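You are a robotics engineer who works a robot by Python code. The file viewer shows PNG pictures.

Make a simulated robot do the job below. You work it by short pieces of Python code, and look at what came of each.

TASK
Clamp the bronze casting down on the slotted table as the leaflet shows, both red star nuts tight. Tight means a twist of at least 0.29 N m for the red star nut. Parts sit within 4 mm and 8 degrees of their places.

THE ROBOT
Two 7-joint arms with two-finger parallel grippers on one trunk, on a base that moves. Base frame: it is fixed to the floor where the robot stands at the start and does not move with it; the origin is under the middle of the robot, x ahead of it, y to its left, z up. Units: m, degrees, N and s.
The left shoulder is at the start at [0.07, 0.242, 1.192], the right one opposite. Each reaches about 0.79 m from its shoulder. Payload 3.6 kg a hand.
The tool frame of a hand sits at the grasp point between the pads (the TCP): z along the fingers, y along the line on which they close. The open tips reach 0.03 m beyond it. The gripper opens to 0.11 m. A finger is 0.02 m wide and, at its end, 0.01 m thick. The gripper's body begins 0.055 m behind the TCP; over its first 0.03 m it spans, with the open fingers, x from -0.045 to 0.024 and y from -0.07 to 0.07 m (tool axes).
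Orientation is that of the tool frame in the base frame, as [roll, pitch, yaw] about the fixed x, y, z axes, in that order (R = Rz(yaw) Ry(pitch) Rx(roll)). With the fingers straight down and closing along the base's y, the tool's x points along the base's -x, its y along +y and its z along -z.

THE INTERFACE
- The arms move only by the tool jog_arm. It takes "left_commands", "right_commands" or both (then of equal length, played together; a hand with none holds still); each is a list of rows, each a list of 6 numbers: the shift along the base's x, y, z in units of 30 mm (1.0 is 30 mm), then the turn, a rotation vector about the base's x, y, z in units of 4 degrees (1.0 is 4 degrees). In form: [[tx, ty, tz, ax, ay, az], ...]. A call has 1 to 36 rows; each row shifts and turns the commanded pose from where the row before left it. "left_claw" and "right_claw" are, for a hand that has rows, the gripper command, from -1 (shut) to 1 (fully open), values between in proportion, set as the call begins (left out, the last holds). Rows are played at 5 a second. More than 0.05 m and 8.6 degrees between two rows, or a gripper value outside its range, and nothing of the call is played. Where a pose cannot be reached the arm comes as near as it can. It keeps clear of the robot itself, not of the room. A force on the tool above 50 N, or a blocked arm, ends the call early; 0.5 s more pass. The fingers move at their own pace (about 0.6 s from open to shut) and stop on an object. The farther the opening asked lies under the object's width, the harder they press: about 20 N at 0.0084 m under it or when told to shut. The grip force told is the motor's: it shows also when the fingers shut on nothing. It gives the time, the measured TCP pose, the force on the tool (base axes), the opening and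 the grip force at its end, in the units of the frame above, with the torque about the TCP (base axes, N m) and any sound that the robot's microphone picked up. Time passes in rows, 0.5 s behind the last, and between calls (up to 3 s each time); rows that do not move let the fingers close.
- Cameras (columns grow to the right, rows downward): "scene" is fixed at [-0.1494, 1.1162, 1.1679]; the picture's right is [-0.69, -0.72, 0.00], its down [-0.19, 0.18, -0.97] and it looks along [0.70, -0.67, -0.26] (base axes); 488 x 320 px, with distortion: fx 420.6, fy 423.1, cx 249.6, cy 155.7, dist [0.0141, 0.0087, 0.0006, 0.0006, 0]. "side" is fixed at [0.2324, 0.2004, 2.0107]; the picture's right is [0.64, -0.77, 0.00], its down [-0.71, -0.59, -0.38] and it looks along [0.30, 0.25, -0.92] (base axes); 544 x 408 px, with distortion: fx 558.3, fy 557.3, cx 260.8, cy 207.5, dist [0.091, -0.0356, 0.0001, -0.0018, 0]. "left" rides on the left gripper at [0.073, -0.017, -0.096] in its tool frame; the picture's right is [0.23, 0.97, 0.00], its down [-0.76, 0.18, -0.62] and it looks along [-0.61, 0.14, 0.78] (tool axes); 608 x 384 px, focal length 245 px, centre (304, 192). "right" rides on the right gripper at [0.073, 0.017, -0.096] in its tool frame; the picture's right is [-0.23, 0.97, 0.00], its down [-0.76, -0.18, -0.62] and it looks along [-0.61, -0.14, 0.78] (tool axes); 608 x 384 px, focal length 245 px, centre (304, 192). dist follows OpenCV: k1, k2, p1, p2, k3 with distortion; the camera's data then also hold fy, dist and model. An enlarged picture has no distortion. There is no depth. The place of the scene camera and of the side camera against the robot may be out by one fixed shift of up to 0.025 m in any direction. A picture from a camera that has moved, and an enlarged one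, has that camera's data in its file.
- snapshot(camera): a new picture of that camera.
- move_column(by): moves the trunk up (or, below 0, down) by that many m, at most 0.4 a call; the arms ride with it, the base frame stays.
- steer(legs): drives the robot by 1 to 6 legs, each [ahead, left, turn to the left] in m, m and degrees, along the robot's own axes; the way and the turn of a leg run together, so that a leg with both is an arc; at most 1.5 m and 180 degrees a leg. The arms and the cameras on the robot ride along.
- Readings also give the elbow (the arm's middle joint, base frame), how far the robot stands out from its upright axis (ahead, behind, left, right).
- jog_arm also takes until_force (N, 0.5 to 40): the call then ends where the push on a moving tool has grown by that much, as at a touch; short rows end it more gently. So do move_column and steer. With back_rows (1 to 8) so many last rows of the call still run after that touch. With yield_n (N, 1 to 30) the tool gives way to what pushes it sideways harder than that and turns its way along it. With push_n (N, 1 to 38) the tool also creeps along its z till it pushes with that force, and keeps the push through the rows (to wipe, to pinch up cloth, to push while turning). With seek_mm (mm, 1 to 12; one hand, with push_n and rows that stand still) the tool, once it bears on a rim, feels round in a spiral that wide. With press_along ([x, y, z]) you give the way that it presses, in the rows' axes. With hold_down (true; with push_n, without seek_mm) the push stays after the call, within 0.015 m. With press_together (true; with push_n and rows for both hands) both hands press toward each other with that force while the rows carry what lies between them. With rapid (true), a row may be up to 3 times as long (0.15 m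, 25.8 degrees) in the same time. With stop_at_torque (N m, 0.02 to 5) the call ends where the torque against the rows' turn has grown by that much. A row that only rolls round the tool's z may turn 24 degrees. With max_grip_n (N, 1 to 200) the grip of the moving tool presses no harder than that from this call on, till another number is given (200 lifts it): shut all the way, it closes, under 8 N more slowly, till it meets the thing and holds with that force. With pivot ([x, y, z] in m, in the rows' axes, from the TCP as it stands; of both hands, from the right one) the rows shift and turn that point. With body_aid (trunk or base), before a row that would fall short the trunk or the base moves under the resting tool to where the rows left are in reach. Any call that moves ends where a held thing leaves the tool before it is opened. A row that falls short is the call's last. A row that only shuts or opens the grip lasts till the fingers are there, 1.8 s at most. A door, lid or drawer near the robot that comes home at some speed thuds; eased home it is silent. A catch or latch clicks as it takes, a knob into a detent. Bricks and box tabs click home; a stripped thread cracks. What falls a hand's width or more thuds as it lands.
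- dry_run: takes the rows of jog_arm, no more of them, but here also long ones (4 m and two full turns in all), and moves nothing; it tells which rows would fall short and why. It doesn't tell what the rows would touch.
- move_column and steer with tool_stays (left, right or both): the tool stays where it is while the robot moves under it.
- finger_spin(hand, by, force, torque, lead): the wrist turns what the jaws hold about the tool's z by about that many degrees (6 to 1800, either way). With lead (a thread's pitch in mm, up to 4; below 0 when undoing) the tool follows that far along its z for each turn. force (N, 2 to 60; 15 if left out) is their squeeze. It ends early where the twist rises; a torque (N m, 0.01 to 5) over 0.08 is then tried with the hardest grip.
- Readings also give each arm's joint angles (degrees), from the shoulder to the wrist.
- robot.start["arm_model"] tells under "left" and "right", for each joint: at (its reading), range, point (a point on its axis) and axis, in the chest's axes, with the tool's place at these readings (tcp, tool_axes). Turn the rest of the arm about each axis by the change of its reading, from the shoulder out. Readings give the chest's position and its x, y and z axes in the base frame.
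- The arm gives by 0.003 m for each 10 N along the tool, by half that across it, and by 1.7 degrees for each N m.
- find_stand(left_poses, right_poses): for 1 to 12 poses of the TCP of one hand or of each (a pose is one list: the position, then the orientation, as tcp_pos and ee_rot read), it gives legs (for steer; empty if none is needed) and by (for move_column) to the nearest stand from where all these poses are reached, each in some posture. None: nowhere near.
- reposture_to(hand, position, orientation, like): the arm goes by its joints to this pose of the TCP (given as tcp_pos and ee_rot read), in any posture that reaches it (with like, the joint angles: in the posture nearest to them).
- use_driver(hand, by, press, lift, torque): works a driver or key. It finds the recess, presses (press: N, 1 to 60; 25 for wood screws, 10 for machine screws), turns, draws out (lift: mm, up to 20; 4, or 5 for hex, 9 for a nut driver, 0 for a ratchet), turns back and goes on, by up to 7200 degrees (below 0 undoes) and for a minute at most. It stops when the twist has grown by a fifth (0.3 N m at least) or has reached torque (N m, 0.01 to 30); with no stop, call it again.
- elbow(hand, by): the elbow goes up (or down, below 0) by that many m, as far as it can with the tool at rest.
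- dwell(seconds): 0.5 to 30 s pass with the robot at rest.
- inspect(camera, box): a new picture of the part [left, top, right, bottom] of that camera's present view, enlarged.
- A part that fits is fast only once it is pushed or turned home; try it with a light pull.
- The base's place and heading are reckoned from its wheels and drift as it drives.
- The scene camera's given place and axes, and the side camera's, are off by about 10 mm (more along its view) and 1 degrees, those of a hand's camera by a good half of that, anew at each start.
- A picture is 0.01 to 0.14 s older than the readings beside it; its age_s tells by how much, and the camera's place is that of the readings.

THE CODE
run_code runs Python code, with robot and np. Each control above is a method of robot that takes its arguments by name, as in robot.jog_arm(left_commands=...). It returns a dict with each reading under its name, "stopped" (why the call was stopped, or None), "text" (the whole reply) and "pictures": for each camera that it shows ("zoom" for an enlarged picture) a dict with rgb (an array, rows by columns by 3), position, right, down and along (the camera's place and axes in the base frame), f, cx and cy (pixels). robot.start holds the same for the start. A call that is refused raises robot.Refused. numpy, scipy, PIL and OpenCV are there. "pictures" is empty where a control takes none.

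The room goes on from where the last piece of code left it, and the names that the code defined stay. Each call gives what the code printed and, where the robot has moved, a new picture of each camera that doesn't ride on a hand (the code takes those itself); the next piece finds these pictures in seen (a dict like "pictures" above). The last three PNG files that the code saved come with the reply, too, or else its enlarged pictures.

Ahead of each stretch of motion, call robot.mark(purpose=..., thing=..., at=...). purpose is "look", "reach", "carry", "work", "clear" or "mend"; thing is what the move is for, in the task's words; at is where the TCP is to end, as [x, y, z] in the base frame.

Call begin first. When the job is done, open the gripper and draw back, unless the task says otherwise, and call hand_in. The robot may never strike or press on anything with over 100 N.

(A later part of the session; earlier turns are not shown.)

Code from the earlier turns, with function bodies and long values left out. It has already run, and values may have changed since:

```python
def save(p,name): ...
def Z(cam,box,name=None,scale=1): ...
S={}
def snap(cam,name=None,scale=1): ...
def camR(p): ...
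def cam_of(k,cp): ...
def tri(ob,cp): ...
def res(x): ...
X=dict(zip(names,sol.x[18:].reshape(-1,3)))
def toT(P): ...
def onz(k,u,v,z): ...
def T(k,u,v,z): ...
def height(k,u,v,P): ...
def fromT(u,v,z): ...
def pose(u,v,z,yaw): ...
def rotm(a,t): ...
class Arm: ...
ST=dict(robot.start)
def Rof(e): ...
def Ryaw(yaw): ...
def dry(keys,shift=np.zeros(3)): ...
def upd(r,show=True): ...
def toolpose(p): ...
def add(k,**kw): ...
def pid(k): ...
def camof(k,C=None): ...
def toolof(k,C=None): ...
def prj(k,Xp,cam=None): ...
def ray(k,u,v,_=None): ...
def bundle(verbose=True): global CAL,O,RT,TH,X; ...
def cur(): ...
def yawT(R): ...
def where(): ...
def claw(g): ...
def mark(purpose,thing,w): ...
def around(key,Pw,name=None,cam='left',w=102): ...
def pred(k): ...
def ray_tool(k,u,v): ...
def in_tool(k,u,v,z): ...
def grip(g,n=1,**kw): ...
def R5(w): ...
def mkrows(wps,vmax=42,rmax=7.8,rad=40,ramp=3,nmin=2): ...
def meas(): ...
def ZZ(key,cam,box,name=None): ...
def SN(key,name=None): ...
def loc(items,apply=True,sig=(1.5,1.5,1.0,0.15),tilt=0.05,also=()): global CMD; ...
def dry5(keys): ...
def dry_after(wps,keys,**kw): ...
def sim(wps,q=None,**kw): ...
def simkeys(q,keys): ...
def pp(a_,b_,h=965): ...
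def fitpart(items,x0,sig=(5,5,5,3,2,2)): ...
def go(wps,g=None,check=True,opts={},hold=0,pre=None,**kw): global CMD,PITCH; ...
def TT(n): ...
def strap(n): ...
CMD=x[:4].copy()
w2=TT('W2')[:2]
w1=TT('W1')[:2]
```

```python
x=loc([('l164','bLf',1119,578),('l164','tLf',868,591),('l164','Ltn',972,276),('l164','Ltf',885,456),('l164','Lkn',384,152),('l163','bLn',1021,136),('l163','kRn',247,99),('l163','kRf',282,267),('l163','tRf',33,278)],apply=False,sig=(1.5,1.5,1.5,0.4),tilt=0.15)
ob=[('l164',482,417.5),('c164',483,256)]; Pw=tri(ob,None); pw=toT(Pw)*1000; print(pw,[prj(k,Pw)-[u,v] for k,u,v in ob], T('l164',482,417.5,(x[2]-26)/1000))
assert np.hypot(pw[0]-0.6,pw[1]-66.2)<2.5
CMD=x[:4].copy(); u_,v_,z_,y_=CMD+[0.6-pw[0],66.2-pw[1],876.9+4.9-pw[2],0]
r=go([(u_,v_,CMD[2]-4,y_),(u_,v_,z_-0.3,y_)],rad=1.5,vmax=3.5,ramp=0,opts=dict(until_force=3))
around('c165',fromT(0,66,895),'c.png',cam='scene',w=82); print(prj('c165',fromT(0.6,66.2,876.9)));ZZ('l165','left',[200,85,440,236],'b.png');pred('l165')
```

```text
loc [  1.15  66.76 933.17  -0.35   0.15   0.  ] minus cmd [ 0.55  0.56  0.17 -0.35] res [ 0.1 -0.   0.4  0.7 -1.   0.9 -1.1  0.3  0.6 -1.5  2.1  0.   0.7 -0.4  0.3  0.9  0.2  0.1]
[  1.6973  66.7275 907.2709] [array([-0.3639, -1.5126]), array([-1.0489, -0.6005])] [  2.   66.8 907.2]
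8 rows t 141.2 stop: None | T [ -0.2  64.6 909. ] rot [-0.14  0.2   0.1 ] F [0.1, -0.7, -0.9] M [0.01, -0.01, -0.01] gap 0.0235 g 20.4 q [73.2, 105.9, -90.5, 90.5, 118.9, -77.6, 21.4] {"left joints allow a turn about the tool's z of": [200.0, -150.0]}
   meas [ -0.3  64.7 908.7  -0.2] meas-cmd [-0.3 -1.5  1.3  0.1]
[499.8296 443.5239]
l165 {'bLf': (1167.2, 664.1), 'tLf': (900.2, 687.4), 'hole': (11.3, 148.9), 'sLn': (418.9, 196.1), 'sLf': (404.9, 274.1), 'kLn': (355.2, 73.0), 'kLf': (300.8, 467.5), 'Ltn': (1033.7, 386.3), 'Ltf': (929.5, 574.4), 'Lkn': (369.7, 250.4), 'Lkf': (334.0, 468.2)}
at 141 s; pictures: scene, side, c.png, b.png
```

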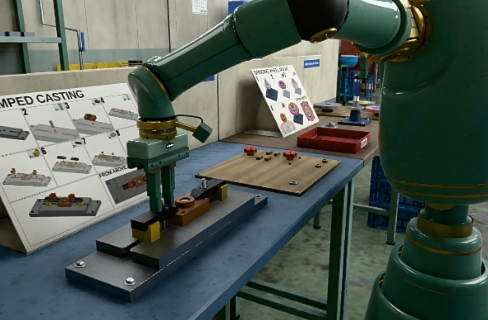

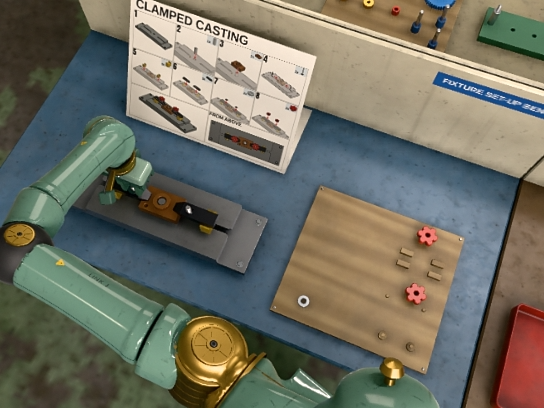

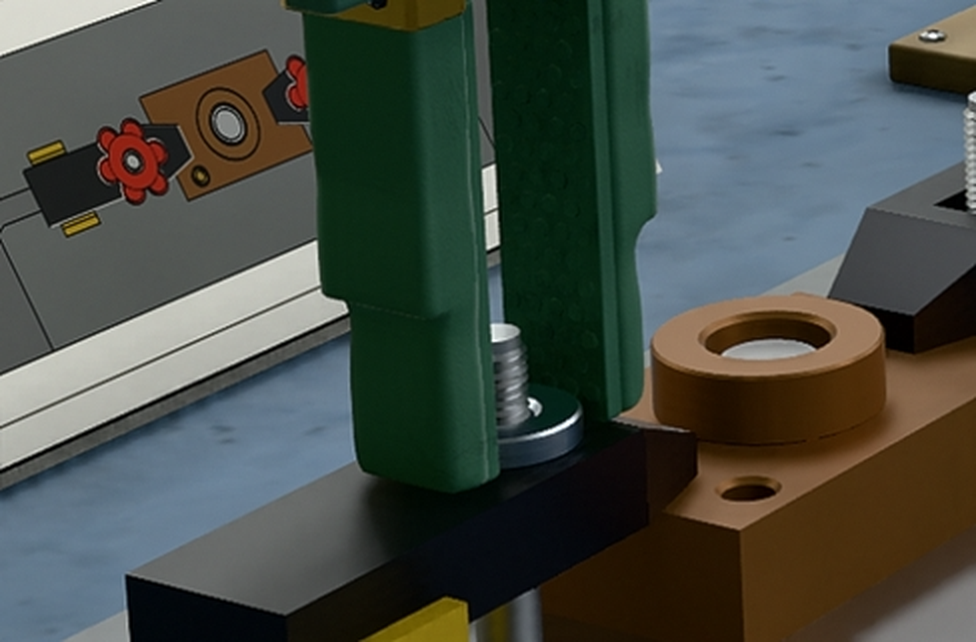

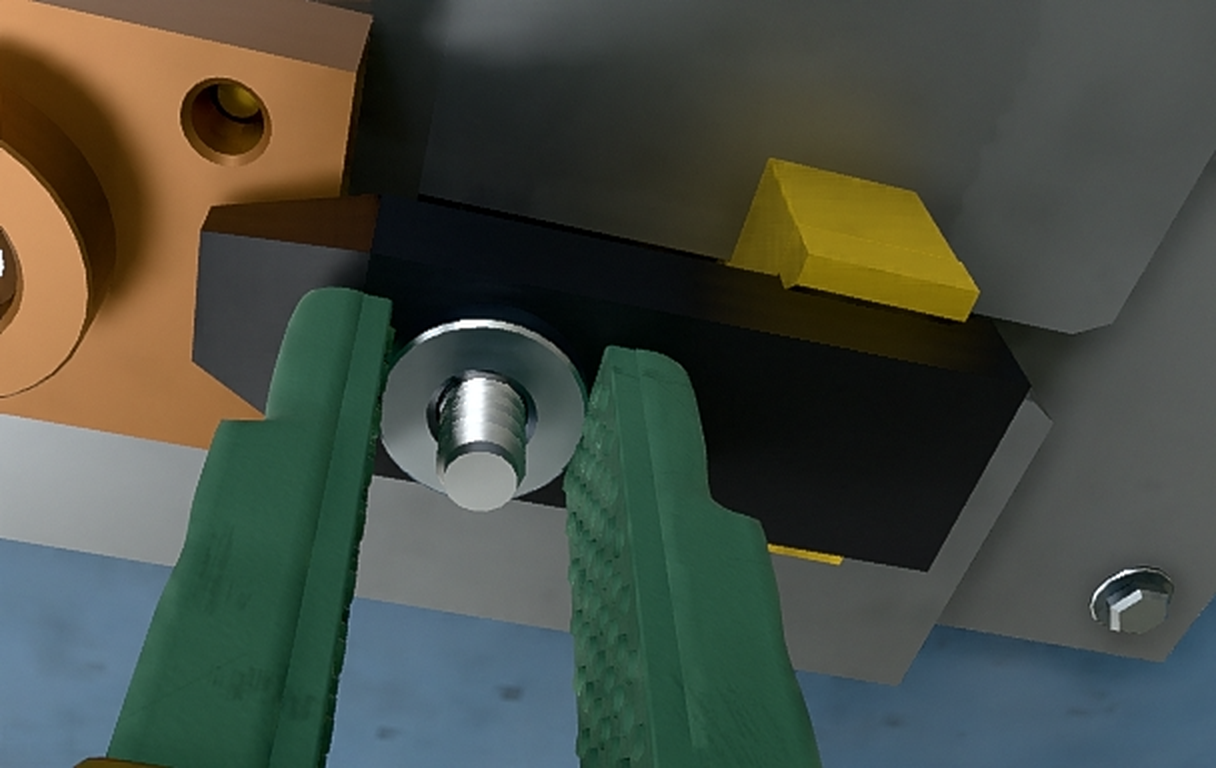

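```python
mark('clear','washer',(CMD[0],CMD[1],945))
grip(39)
mark('reach','washer',(*w1,839.3))
r=go([(CMD[0],CMD[1],950,CMD[3]),(-25,-130,940,0),(*w1,885,0),(*w1,855,0)],rad=[18,50,28])
ZZ('l170','left',[200,85,400,211],'a.png'); pred('l170'); SN('l171','b.png'); pred('l171'); around('s170',fromT(0,0,875),'c.png',cam='side',w=130);
```

```text
t 141.8 stop: None | T [ -0.2  63.9 908.9] rot [-0.14  0.2   0.1 ] F [-0.1, -0.5, 0.0] M [0.02, -0.01, 0.02] gap 0.0395 g 0.0 q [73.2, 105.9, -90.3, 90.5, 118.9, -77.7, 21.4] {'left_mean force': [-0.14, 0.1, 0.35], 'right_mean force': [-0.03, 0.07, 0.26], "left joints allow a turn about the tool's z of": [200.0, -150.0]}
   meas [  0.1  64.4 908.6  -0.2] meas-cmd [ 0.  -1.9  1.2  0.1]
15 rows t 145.2 stop: None | T [ -76.  -368.9  855.9] rot [0.36 0.   0.1 ] F [-0.5, -0.2, 0.4] M [0.02, 0.0, 0.03] gap 0.0395 g 0.1 q [64.4, 58.2, -86.8, 135.3, 91.1, -102.5, 127.0] {"left joints allow a turn about the tool's z of": [300.0, -40.0]}
   meas [ -76.1 -368.8  854.8    0.3] meas-cmd [-0.1 -1.8 -0.2  0.3]
l170 {'W1': (583.3, 412.5), 'scLn': (1197.6, 188.6)}
l171 {'bRn': (971.3, 405.8), 'bRf': (794.1, 595.7), 'tRn': (1164.1, 475.3), 'tRf': (918.4, 647.3), 'sRf': (1194.0, 611.1), 'W1': (591.9, 305.3), 'scLn': (793.9, 231.7), 'N2': (120.1, 635.9), 'kRf': (1210.2, 681.4)}
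at 145 s; pictures: scene, side, a.png, b.png, c.png
```

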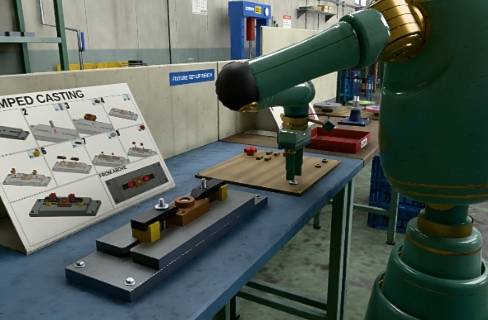

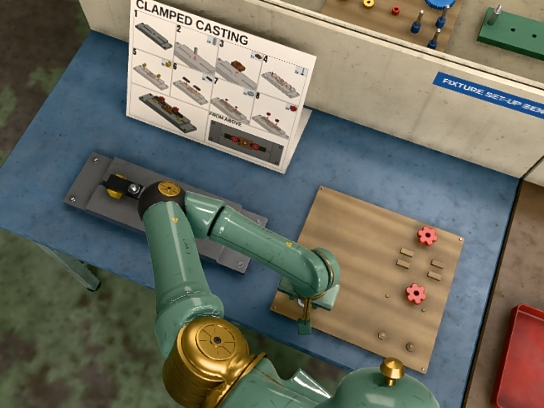

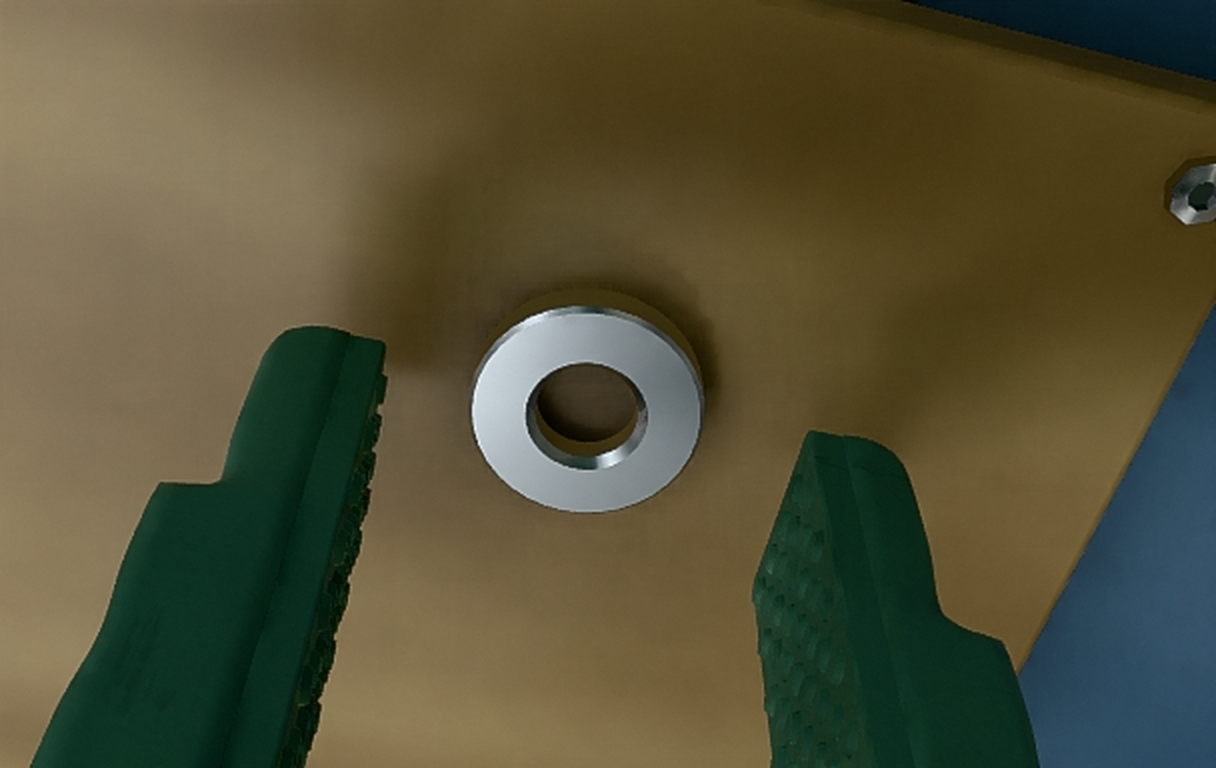

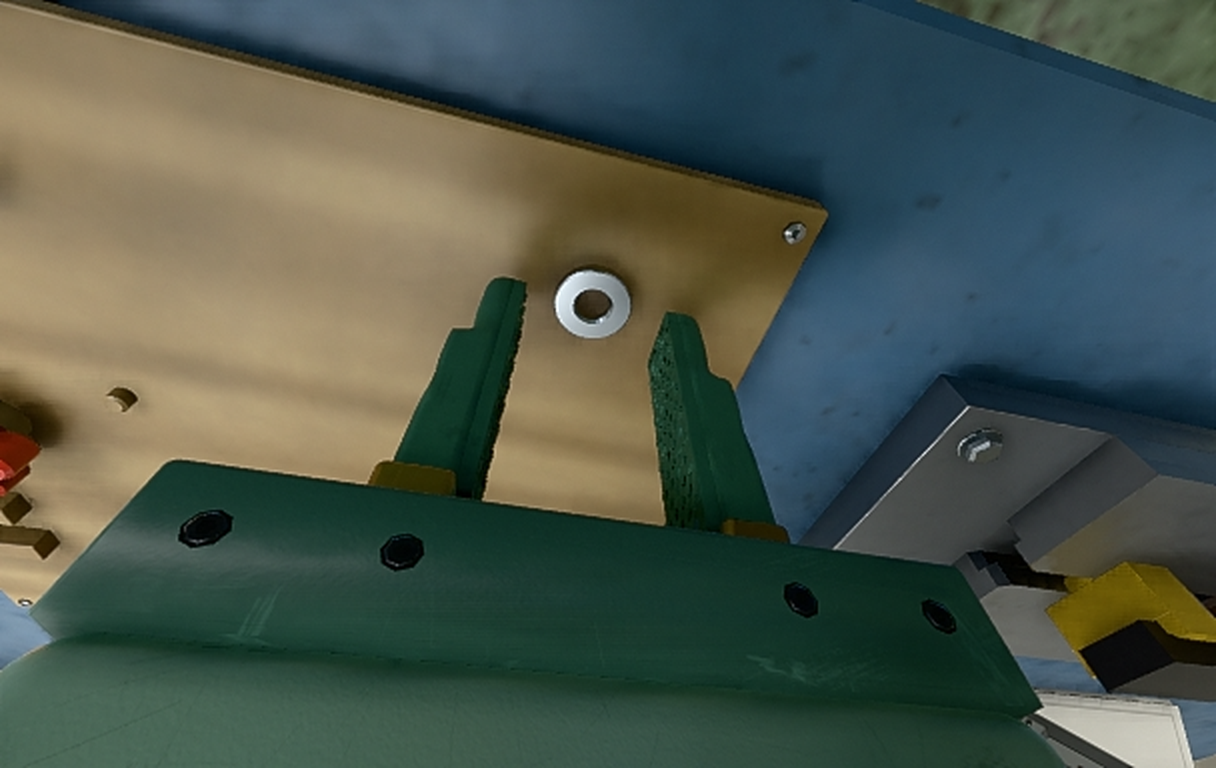

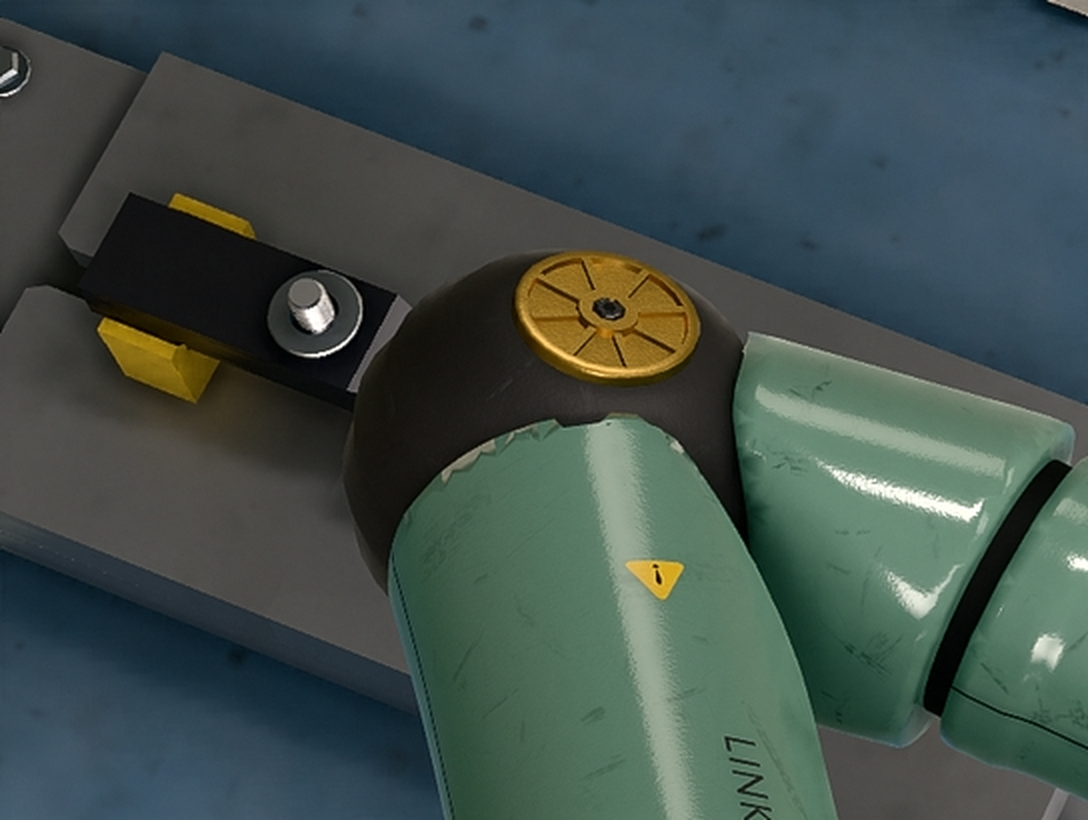

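```python
loc([('l170','W1',587,417),('l170','scLn',1200,194),('l171','bRn',968,405),('l171','tRn',1158,475)],sig=(1.5,1.5,1.0,0.3),tilt=0.05)
r=go([(*w1,839.3,CMD[3])],vmax=4.5,ramp=0,opts=dict(until_force=3))
r=grip(0,n=2)
assert 0.022<ST['left_finger_gap']<0.026
X.pop('W1')
mark('carry','washer',(0.4,-66,908))
r=go([(*w1,875,CMD[3]),(-30,-185,944,0),(0.4,-66,946,0),(0.4,-66,933,0)],rad=[22,40,12],vmax=30)
SN('l173','a.png'); ZZ('l174','left',[170,85,430,249],'b.png'); pred('l173'); pred('l174');around('c174',fromT(0,-66,895),'c.png',cam='scene',w=82); print(prj('c174',fromT(0.4,-66,894.8)),prj('c174',fromT(0.4,-66,907)))
```

```text
loc [ -76.66 -367.67  855.74    0.16    0.02   -0.  ] minus cmd [-0.65 -0.63  0.74  0.16] res [ 0.8 -1.6 -1.9  0.8  1.5  1.8  2.2  1. ]
4 rows t 146.3 stop: None | T [ -76.8 -368.   840.1] rot [0.36 0.   0.1 ] F [0.1, -0.6, 0.2] M [-0.05, -0.06, 0.01] gap 0.0395 g 0.2 q [62.1, 57.7, -87.2, 133.6, 87.7, -100.5, 125.3] {"left joints allow a turn about the tool's z of": [290.0, -40.0]}
   meas [ -76.8 -367.4  839.1    0.3] meas-cmd [-0.8 -0.4 -0.2  0.1]
t 147.1 stop: None | T [ -75.4 -369.   839.6] rot [ 0.36  0.   -0.  ] F [0.1, 0.8, 0.2] M [-0.01, -0.03, -0.02] gap 0.0237 g 19.7 q [62.1, 57.7, -87.2, 133.5, 87.7, -100.4, 125.2] {'left_mean force': [0.08, -0.42, 0.8], 'right_mean force': [-0.21, -0.12, 0.1], "left joints allow a turn about the tool's z of": [290.0, -40.0]}
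   meas [ -75.9 -368.   838.8    0.3] meas-cmd [ 0.1 -1.  -0.5  0.1]
16 rows t 150.6 stop: None | T [  0.2 -67.5 934.7] rot [0.36 0.   0.1 ] F [0.6, 0.5, -0.3] M [0.04, 0.01, -0.02] gap 0.0237 g 19.8 q [72.0, 104.7, -82.3, 114.8, 112.8, -84.6, 52.2] {"left joints allow a turn about the tool's z of": [220.0, -120.0]}
   meas [  0.9 -67.3 934.3   0.3] meas-cmd [ 0.5 -1.3  1.3  0.3]
l173 {'bLf': (1036.8, 437.7), 'bRf': (236.0, 285.6), 'tLn': (1206.8, 198.3), 'tLf': (963.2, 445.7), 'tRf': (363.2, 336.4), 'hole': (747.1, 273.4), 'sLn': (870.4, 288.3), 'sLf': (855.5, 312.2), 'sRn': (624.6, 231.2), 'sRf': (617.5, 259.3), 'kLn': (905.9, 257.7), 'kLf': (829.3, 375.2), 'kRn': (671.8, 201.9), 'kRf': (629.9, 336.5), 'Ltn': (1101.1, 354.0), 'Ltf': (1041.3, 411.1), 'Lkn': (917.7, 313.4), 'Lkf': (870.9, 377.6)}
l174 {'tRf': (54.3, 389.7), 'hole': (952.1, 242.4), 'sLf': (1205.7, 333.0), 'sRn': (665.6, 143.8), 'sRf': (648.9, 209.4), 'kLf': (1144.3, 480.4), 'kRn': (776.0, 75.0), 'kRf': (678.0, 390.0)}
[494.5544 333.2944] [492.8828 266.3543]
at 151 s; pictures: scene, side, a.png, b.png, c.png
```

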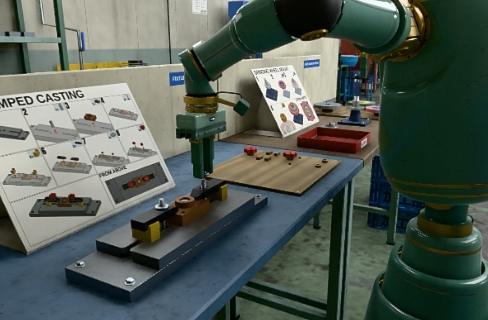

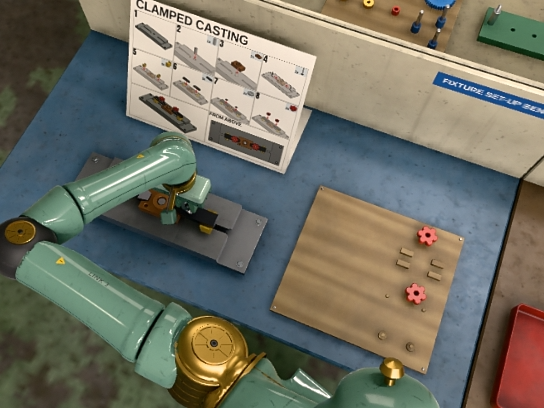

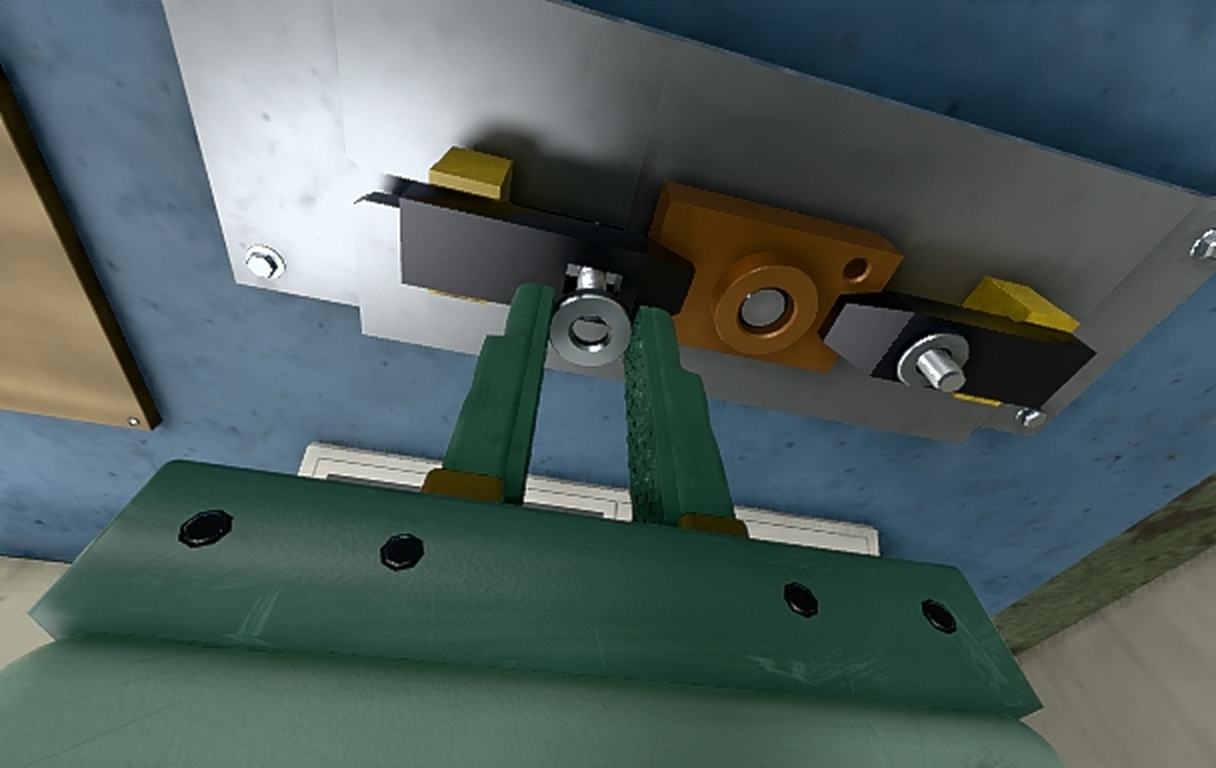

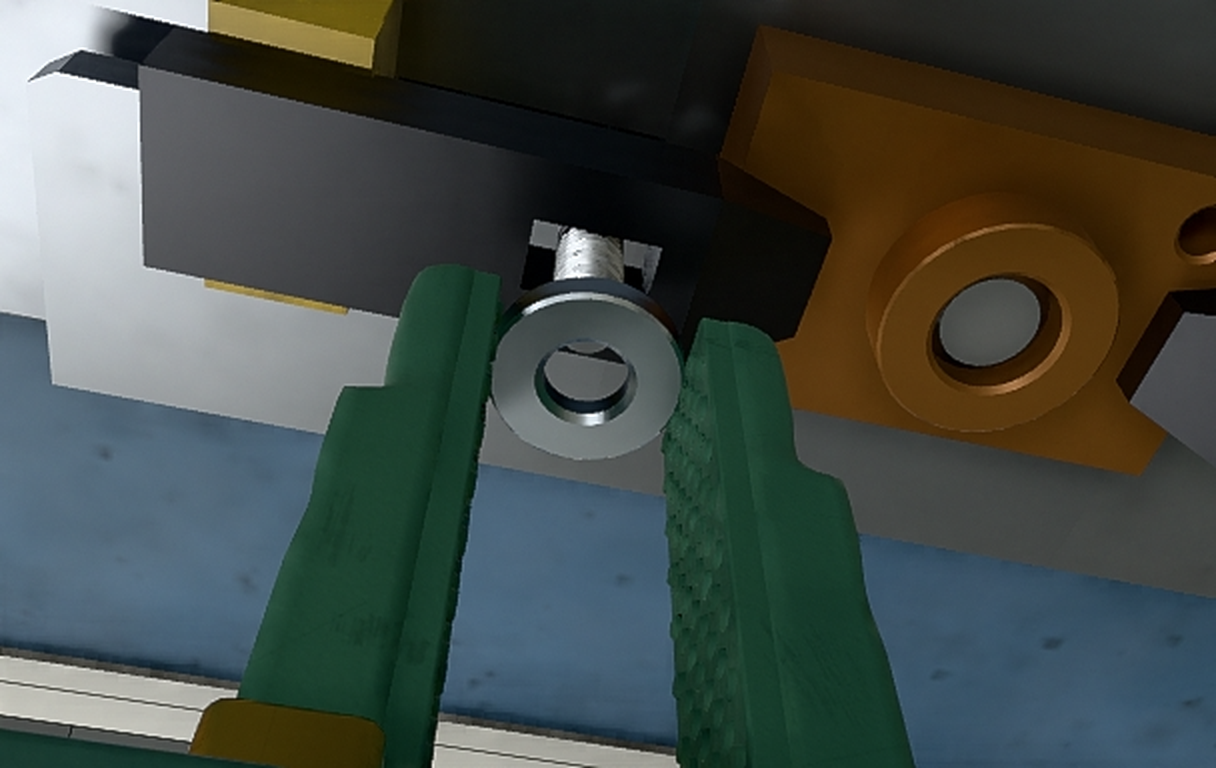

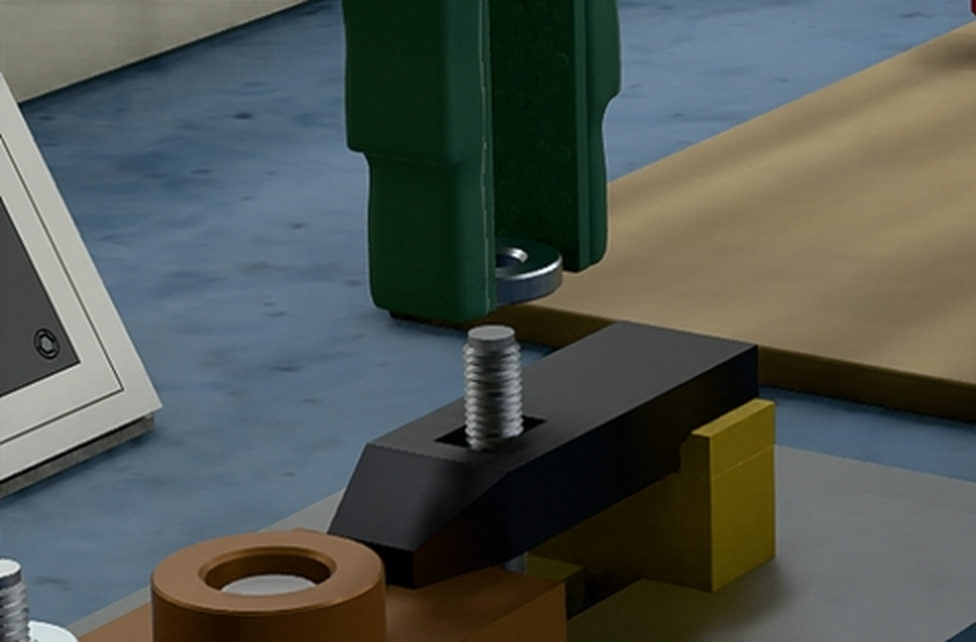

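```python
x=loc([('l174','tRf',51,384),('l174','kLf',1141,474),('l174','kRn',772,71),('l174',(9.2,-160,838.9),28,81),('l173','bRf',235,283),('l173','tLf',962,443),('l173','Ltn',1097,352),('l173','Ltf',1039,408),('l173','kLn',904,256)],apply=False,sig=(1.5,1.5,1.5,0.4),tilt=0.15)
ob=[('l174',586,384),('c174',493.5,262)]; Pw=tri(ob,None); pw=toT(Pw)*1000; print(pw,[prj(k,Pw)-[u,v] for k,u,v in ob], T('l174',586,384,(x[2]-26)/1000))
br=toT(tri([('l145',592,524),('c174',491,332.5)],None))*1000; print('bolt',br)
for n,(u,v) in dict(Rtn=(139,66),Rtf=(144,266)).items(): X[n]=onz('l174',u,v,0.8769); print(n,TT(n))
assert np.hypot(pw[0]-br[0],pw[1]-br[1])<2.5
CMD=x[:4].copy(); u_,v_,z_,y_=CMD+[br[0]-pw[0],br[1]-pw[1],876.9+4.9-pw[2],0]
r=go([(u_,v_,CMD[2]-4,y_),(u_,v_,z_-0.3,y_)],rad=1.5,vmax=3.5,ramp=0,opts=dict(until_force=3))
ZZ('l175','left',[170,85,430,249],'b.png');pred('l175')
around('s175',X['N1'],'a.png',cam='side',w=92); around('s176',X['N2'],'c.png',cam='side',w=92); pred('s175'); pred('s176')
```

```text
loc [  0.79 -65.56 934.12   0.09   0.03  -0.01] minus cmd [0.39 0.44 1.12 0.09] res [ 2.  -0.2 -0.9  1.1  1.1 -1.7 -2.   1.2  0.5  0.  -0.9  0.8  0.8 -0.2 -0.5  0.8 -0.3 -0.4]
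[  0.7255 -65.7405 908.178 ] [array([-0.8198, -5.1378]), array([-3.1881, -2.0227])] [  1.5 -65.5 908.1]
bolt [  1.0254 -65.9505 894.8865]
Rtn [ -13.5556 -129.5019  876.9   ]
Rtf [  16.2555 -129.5542  876.9   ]
8 rows t 153.1 stop: stopped in row 8 (left hand): the force on the tool changed by as much as was asked; the commanded pose now lies on the row's line, as far along as the tool got | T [  0.8 -67.4 907.7] rot [0.36 0.   0.1 ] F [-0.5, 0.3, 0.2] M [0.0, 0.05, 0.0] gap 0.0237 g 19.6 q [70.2, 102.8, -85.4, 113.2, 108.8, -79.0, 50.8] {"left joints allow a turn about the tool's z of": [220.0, -120.0], 'stopped in row 8 (left hand)': "the force on the tool changed by as much as was asked; the commanded pose now lies on the row's line, as far along as the tool got"}
   meas [  1.1 -66.9 907.4   0.3] meas-cmd [ 0.  -1.1 -0.   0.2]
   !! stopped; CMD set to measured
l175 {'tRf': (2.7, 463.7), 'hole': (993.8, 312.1), 'sRn': (678.1, 205.4), 'sRf': (658.7, 275.7), 'kLf': (1202.9, 573.0), 'kRn': (806.7, 140.0), 'kRf': (690.4, 477.4), 'Rtn': (75.5, 142.6), 'Rtf': (88.2, 361.2)}
s175 {'N1': (562.1, 417.2)}
s176 {'N2': (569.4, 415.5)}
at 153 s; pictures: scene, side, b.png, a.png, c.png
```

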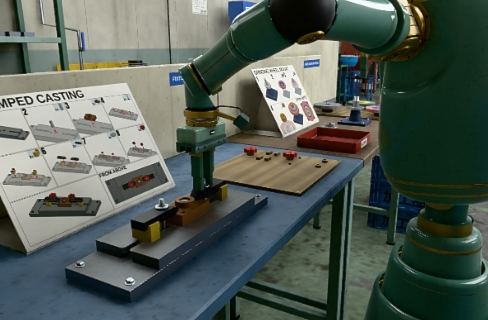

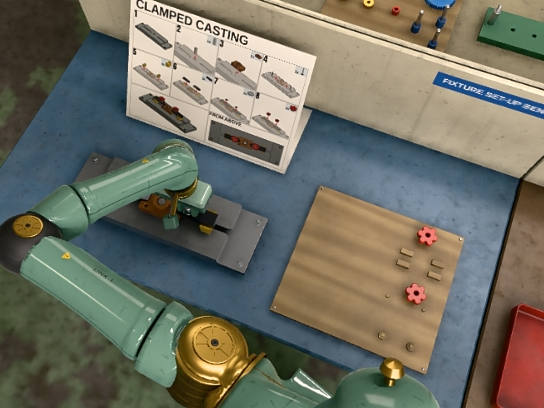

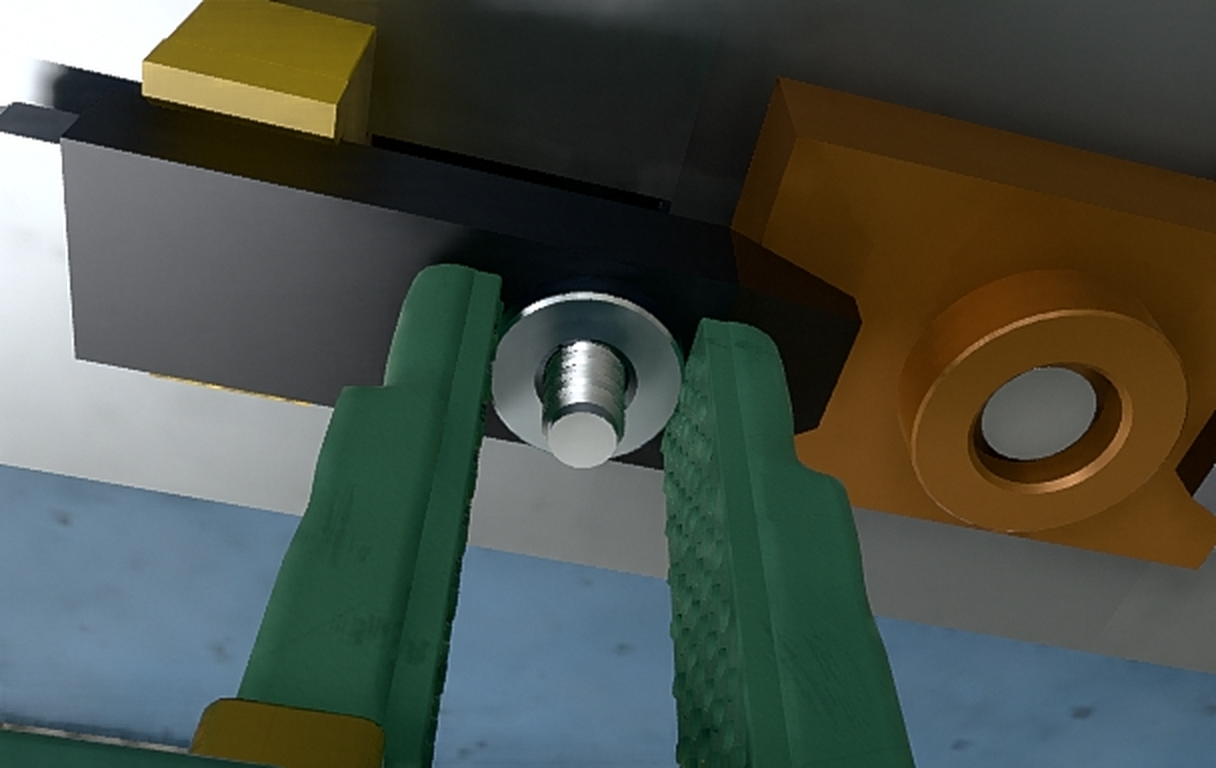

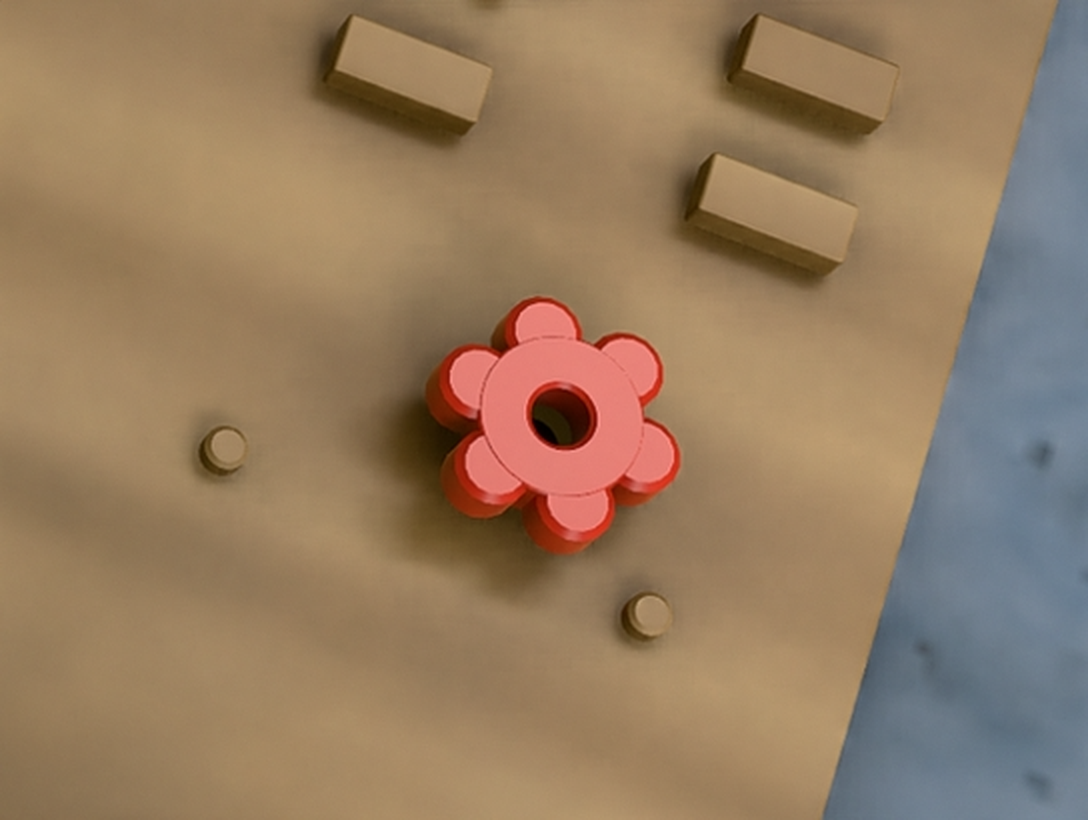

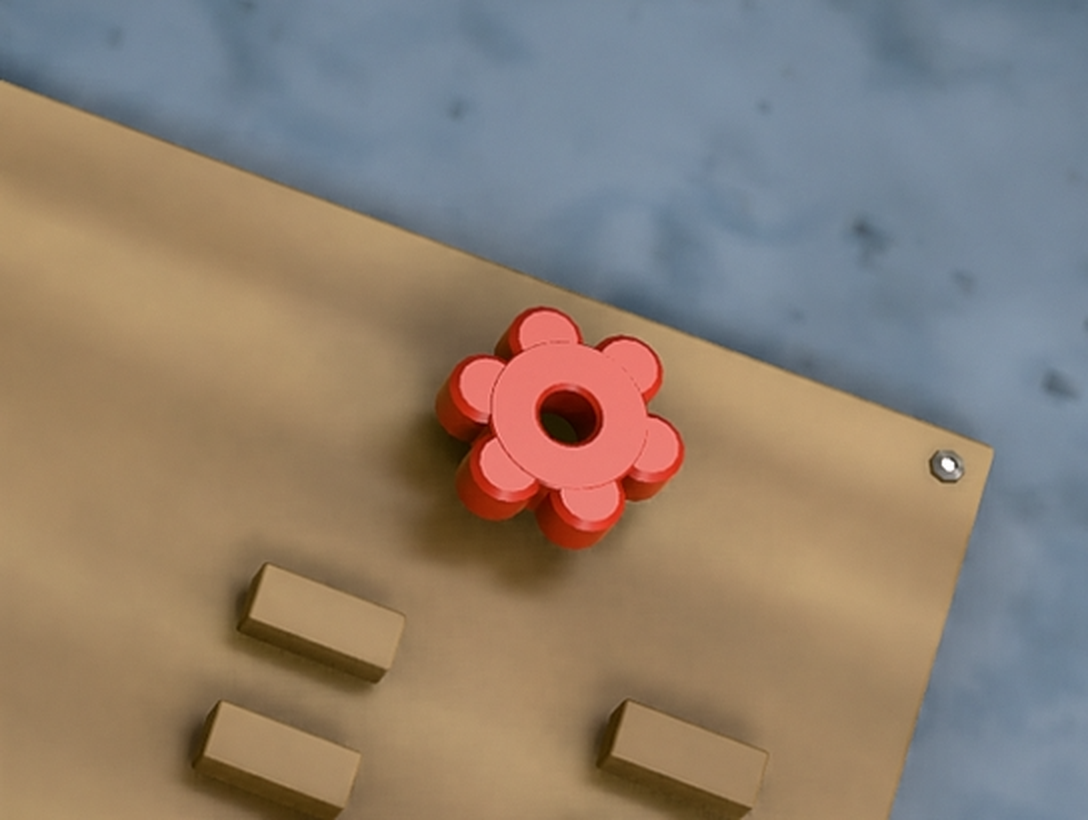

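```python
def lobes(k,n,pts):
    c=TT(n)[:2]; P_=np.array([T(k,u,v,0.8324)[:2] for u,v in pts]); d=P_-P_.mean(0); ang=np.degrees(np.angle(np.exp(6j*np.arctan2(-d[:,0],d[:,1])).mean()))/6
    print(n,c,P_.mean(0),np.linalg.norm(d,axis=1).mean(),ang); return ang
a1=lobes('s175','N1',[(545,329),(628,366),(646,453),(579,502),(495,465),(478,378)]); a2=lobes('s176','N2',[(547,335),(629,365),(650,446),(590,496),(508,465),(486,385)])
im=S['c124']['rgb'].astype(float).mean(2)[20:88,330:356].mean(1); im-=np.convolve(im,np.ones(9)/9,'same'); im=im[4:-4]
per=np.linspace(3,12,300); amp=[abs((im*np.exp(2j*np.pi*np.arange(len(im))/p)).sum()) for p in per]; sc=abs(prj('c124',fromT(0,66,880))[1]-prj('c124',fromT(0,66,881))[1])/2; print('pitch',per[np.argmax(amp)]/sc)
loc([('l175','kLf',1198,569),('l175','kRn',797,138),('l175','Rtn',61,138),('l175','Rtf',76,358)],sig=(1.5,1.5,1,0.2),tilt=0.05)
print('bolt',T('l175',582,440,0.8948))
n1=TT('N1')[:2]; n2=TT('N2')[:2]; yn=a1+30
mark('clear','washer',(CMD[0],CMD[1],945))
grip(56)
mark('reach','red star nut',(*n1,846.5))
r=go([(CMD[0],CMD[1],948,CMD[3]),(*n1,905,yn),(*n1,874,yn)],rad=[18,28])
ZZ('l180','left',[200,85,400,211],'a.png'); pred('l180'); around('c180',X['N1'],'b.png',cam='scene',w=82); around('s180',fromT(0,0,875),'c.png',cam='side',w=150);
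```

```text
N1 [  27.1163 -581.9665] [  27.45   -581.8167] 15.878155617918857 -2.7537011426479103
N2 [ 163.2341 -568.7798] [ 163.2333 -568.5833] 15.98199206261996 0.2727274082364857
pitch 1.5050029034529895
loc [  1.42 -65.51 907.23   0.23   0.    -0.  ] minus cmd [ 0.28  1.41 -0.2  -0.05] res [-0.8  1.7  0.  -2.3  0.6  0.5  0.2  0.4]
bolt [  1.1 -65.8 894.8]
t 153.7 stop: None | T [  1.2 -67.4 907.7] rot [ 0.36  0.1  -0.  ] F [-1.0, -0.5, 1.0] M [-0.01, 0.03, -0.02] gap 0.0556 g 0.1 q [70.2, 102.7, -85.4, 113.1, 108.9, -79.0, 50.7] {'left_mean force': [-0.35, 0.13, 0.92], 'right_mean force': [0.17, -0.17, 0.19], "left joints allow a turn about the tool's z of": [220.0, -120.0]}
   meas [  1.4 -66.9 907.4   0.3] meas-cmd [-0.  -1.4  0.2  0. ]
17 rows t 157.5 stop: None | T [  26.  -586.1  874.3] rot [26.66  0.09 -0.04] F [-0.4, 0.2, 0.3] M [0.02, -0.03, -0.03] gap 0.0555 g 0.0 q [77.4, 17.0, -85.8, 89.5, 104.0, -106.3, 149.3] {"left joints allow a turn about the tool's z of": [330.0, -20.0]}
   meas [  26.6 -585.2  874.7   26.7] meas-cmd [-0.5 -3.3  0.7 -0.5]
l180 {'N1': (583.3, 412.9)}
at 158 s; pictures: scene, side, a.png, b.png, c.png
```

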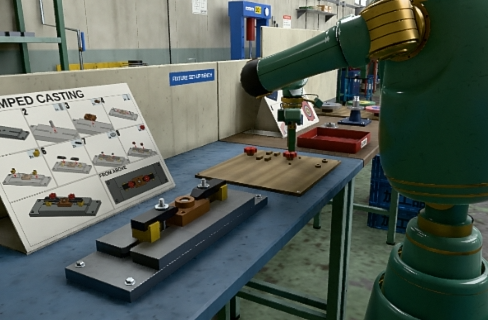

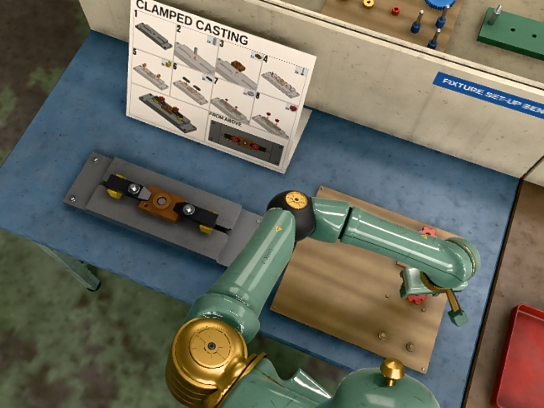

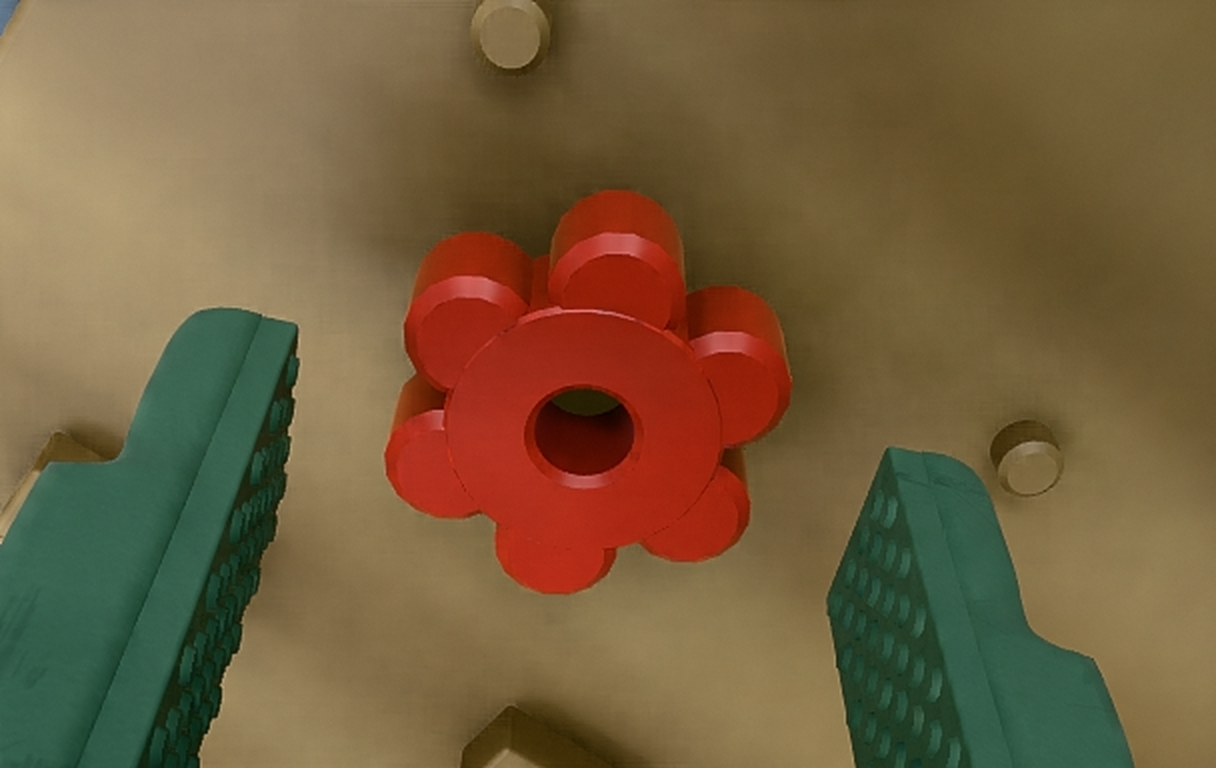

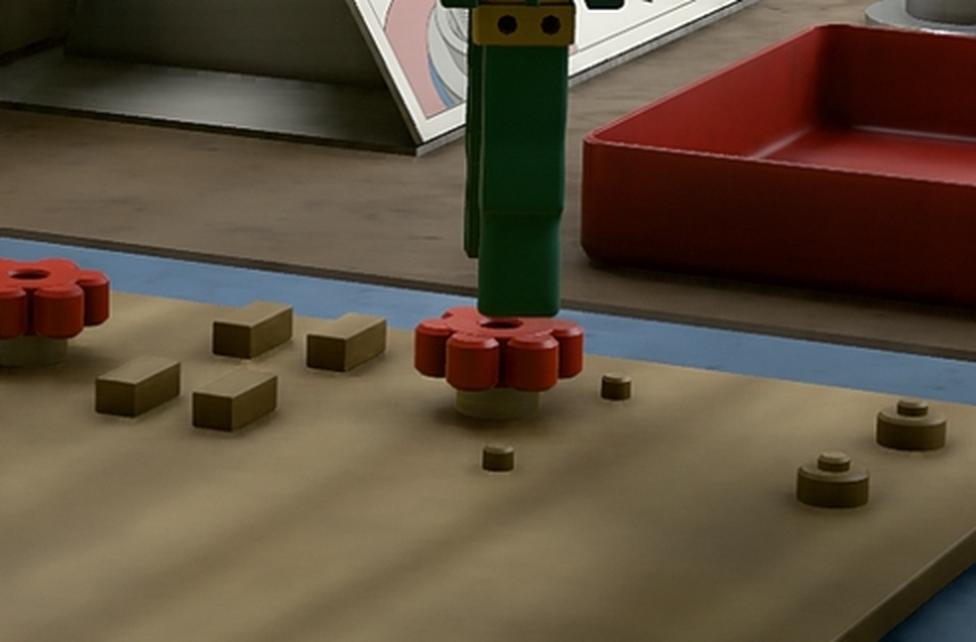

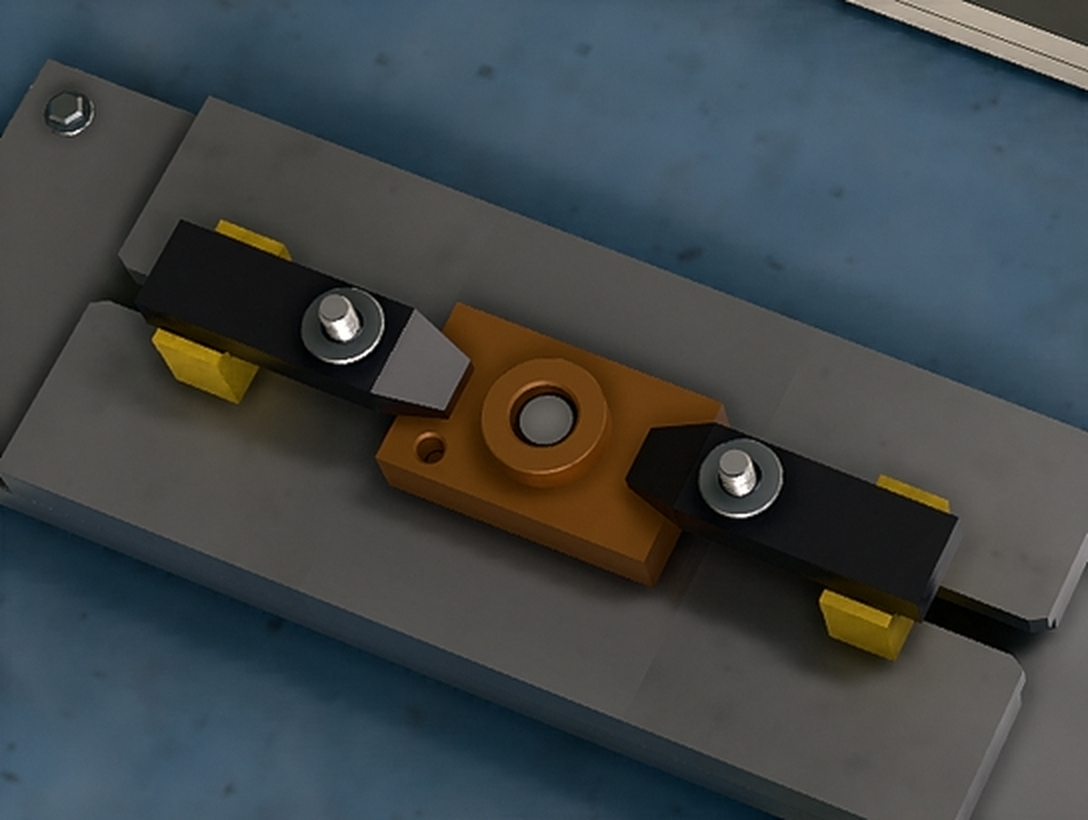

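```python
X['peg1']=tri([('s175',225,447),('c180',498,450)],None); X['peg2']=tri([('s175',648,614),('c180',616,378)],None); print(TT('peg1'),TT('peg2'))
loc([('l180','N1',584,437),('l180','peg1',1029,469),('l180','peg2',511,37)],sig=(2.5,2.5,1.5,0.4),tilt=0.05)
print('disc',np.linalg.norm(T('l180',445,428,0.8325)-T('l180',721,428,0.8325)),np.linalg.norm(T('s175',482,416,0.8325)-T('s175',643,416,0.8325)))
print('bolts',T('s180',334,308,0.8948),T('s180',734,462,0.8948))
a_=lobes('l180','N1',[(617,297),(468,342),(443,466),(555,545),(693,511),(728,394)])
r=go([(*n1,846.5,yn)],vmax=11,ramp=1.5)
r=grip(0,n=2)
ZZ('l181','left',[200,100,400,226],'a.png'); pred('l181')
```

```text
[   4.6242 -529.804   813.6272] [   4.3395 -609.5765  814.0951]
loc [  25.13 -583.29  873.49   26.66    0.01    0.  ] minus cmd [-1.99 -1.32 -0.51 -0.59] res [-2.9 -2.   1.   1.2  1.9  0.7]
disc 29.115631540462918 28.877153599342098
bolts [  0.3  65.8 894.8] [  0.7 -66.1 894.8]
N1 [  27.1163 -581.9665] [  26.4333 -582.1167] 15.614478641157476 -2.9844507706256924
4 rows t 158.7 stop: None | T [  28.6 -583.5  847.6] rot [27.86  0.14  0.04] F [-0.7, 0.3, 0.5] M [0.02, -0.01, -0.01] gap 0.0555 g 0.1 q [74.4, 16.7, -86.2, 86.9, 100.0, -103.4, 147.1] {"left joints allow a turn about the tool's z of": [320.0, -30.0]}
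   meas [  28.4 -581.8  847.4   27.9] meas-cmd [1.3 0.1 0.9 0.6]
t 160.1 stop: None | T [  28.7 -584.   847.8] rot [27.86  0.22 -0.01] F [0.1, 0.1, 0.5] M [0.02, 0.0, 0.03] gap 0.04 g 20.8 q [74.5, 16.6, -86.2, 86.7, 100.2, -103.5, 147.1] {'left_mean force': [0.01, 0.06, 0.14], 'right_mean force': [-0.11, -0.22, 0.07], "left joints allow a turn about the tool's z of": [320.0, -30.0]}
   meas [  28.6 -582.3  847.6   27.9] meas-cmd [ 1.5 -0.3  1.1  0.6]
l181 {'N1': (577.3, 474.0), 'peg1': (1087.0, 497.9), 'peg2': (501.0, 14.0)}
at 160 s; pictures: scene, side, a.png
```

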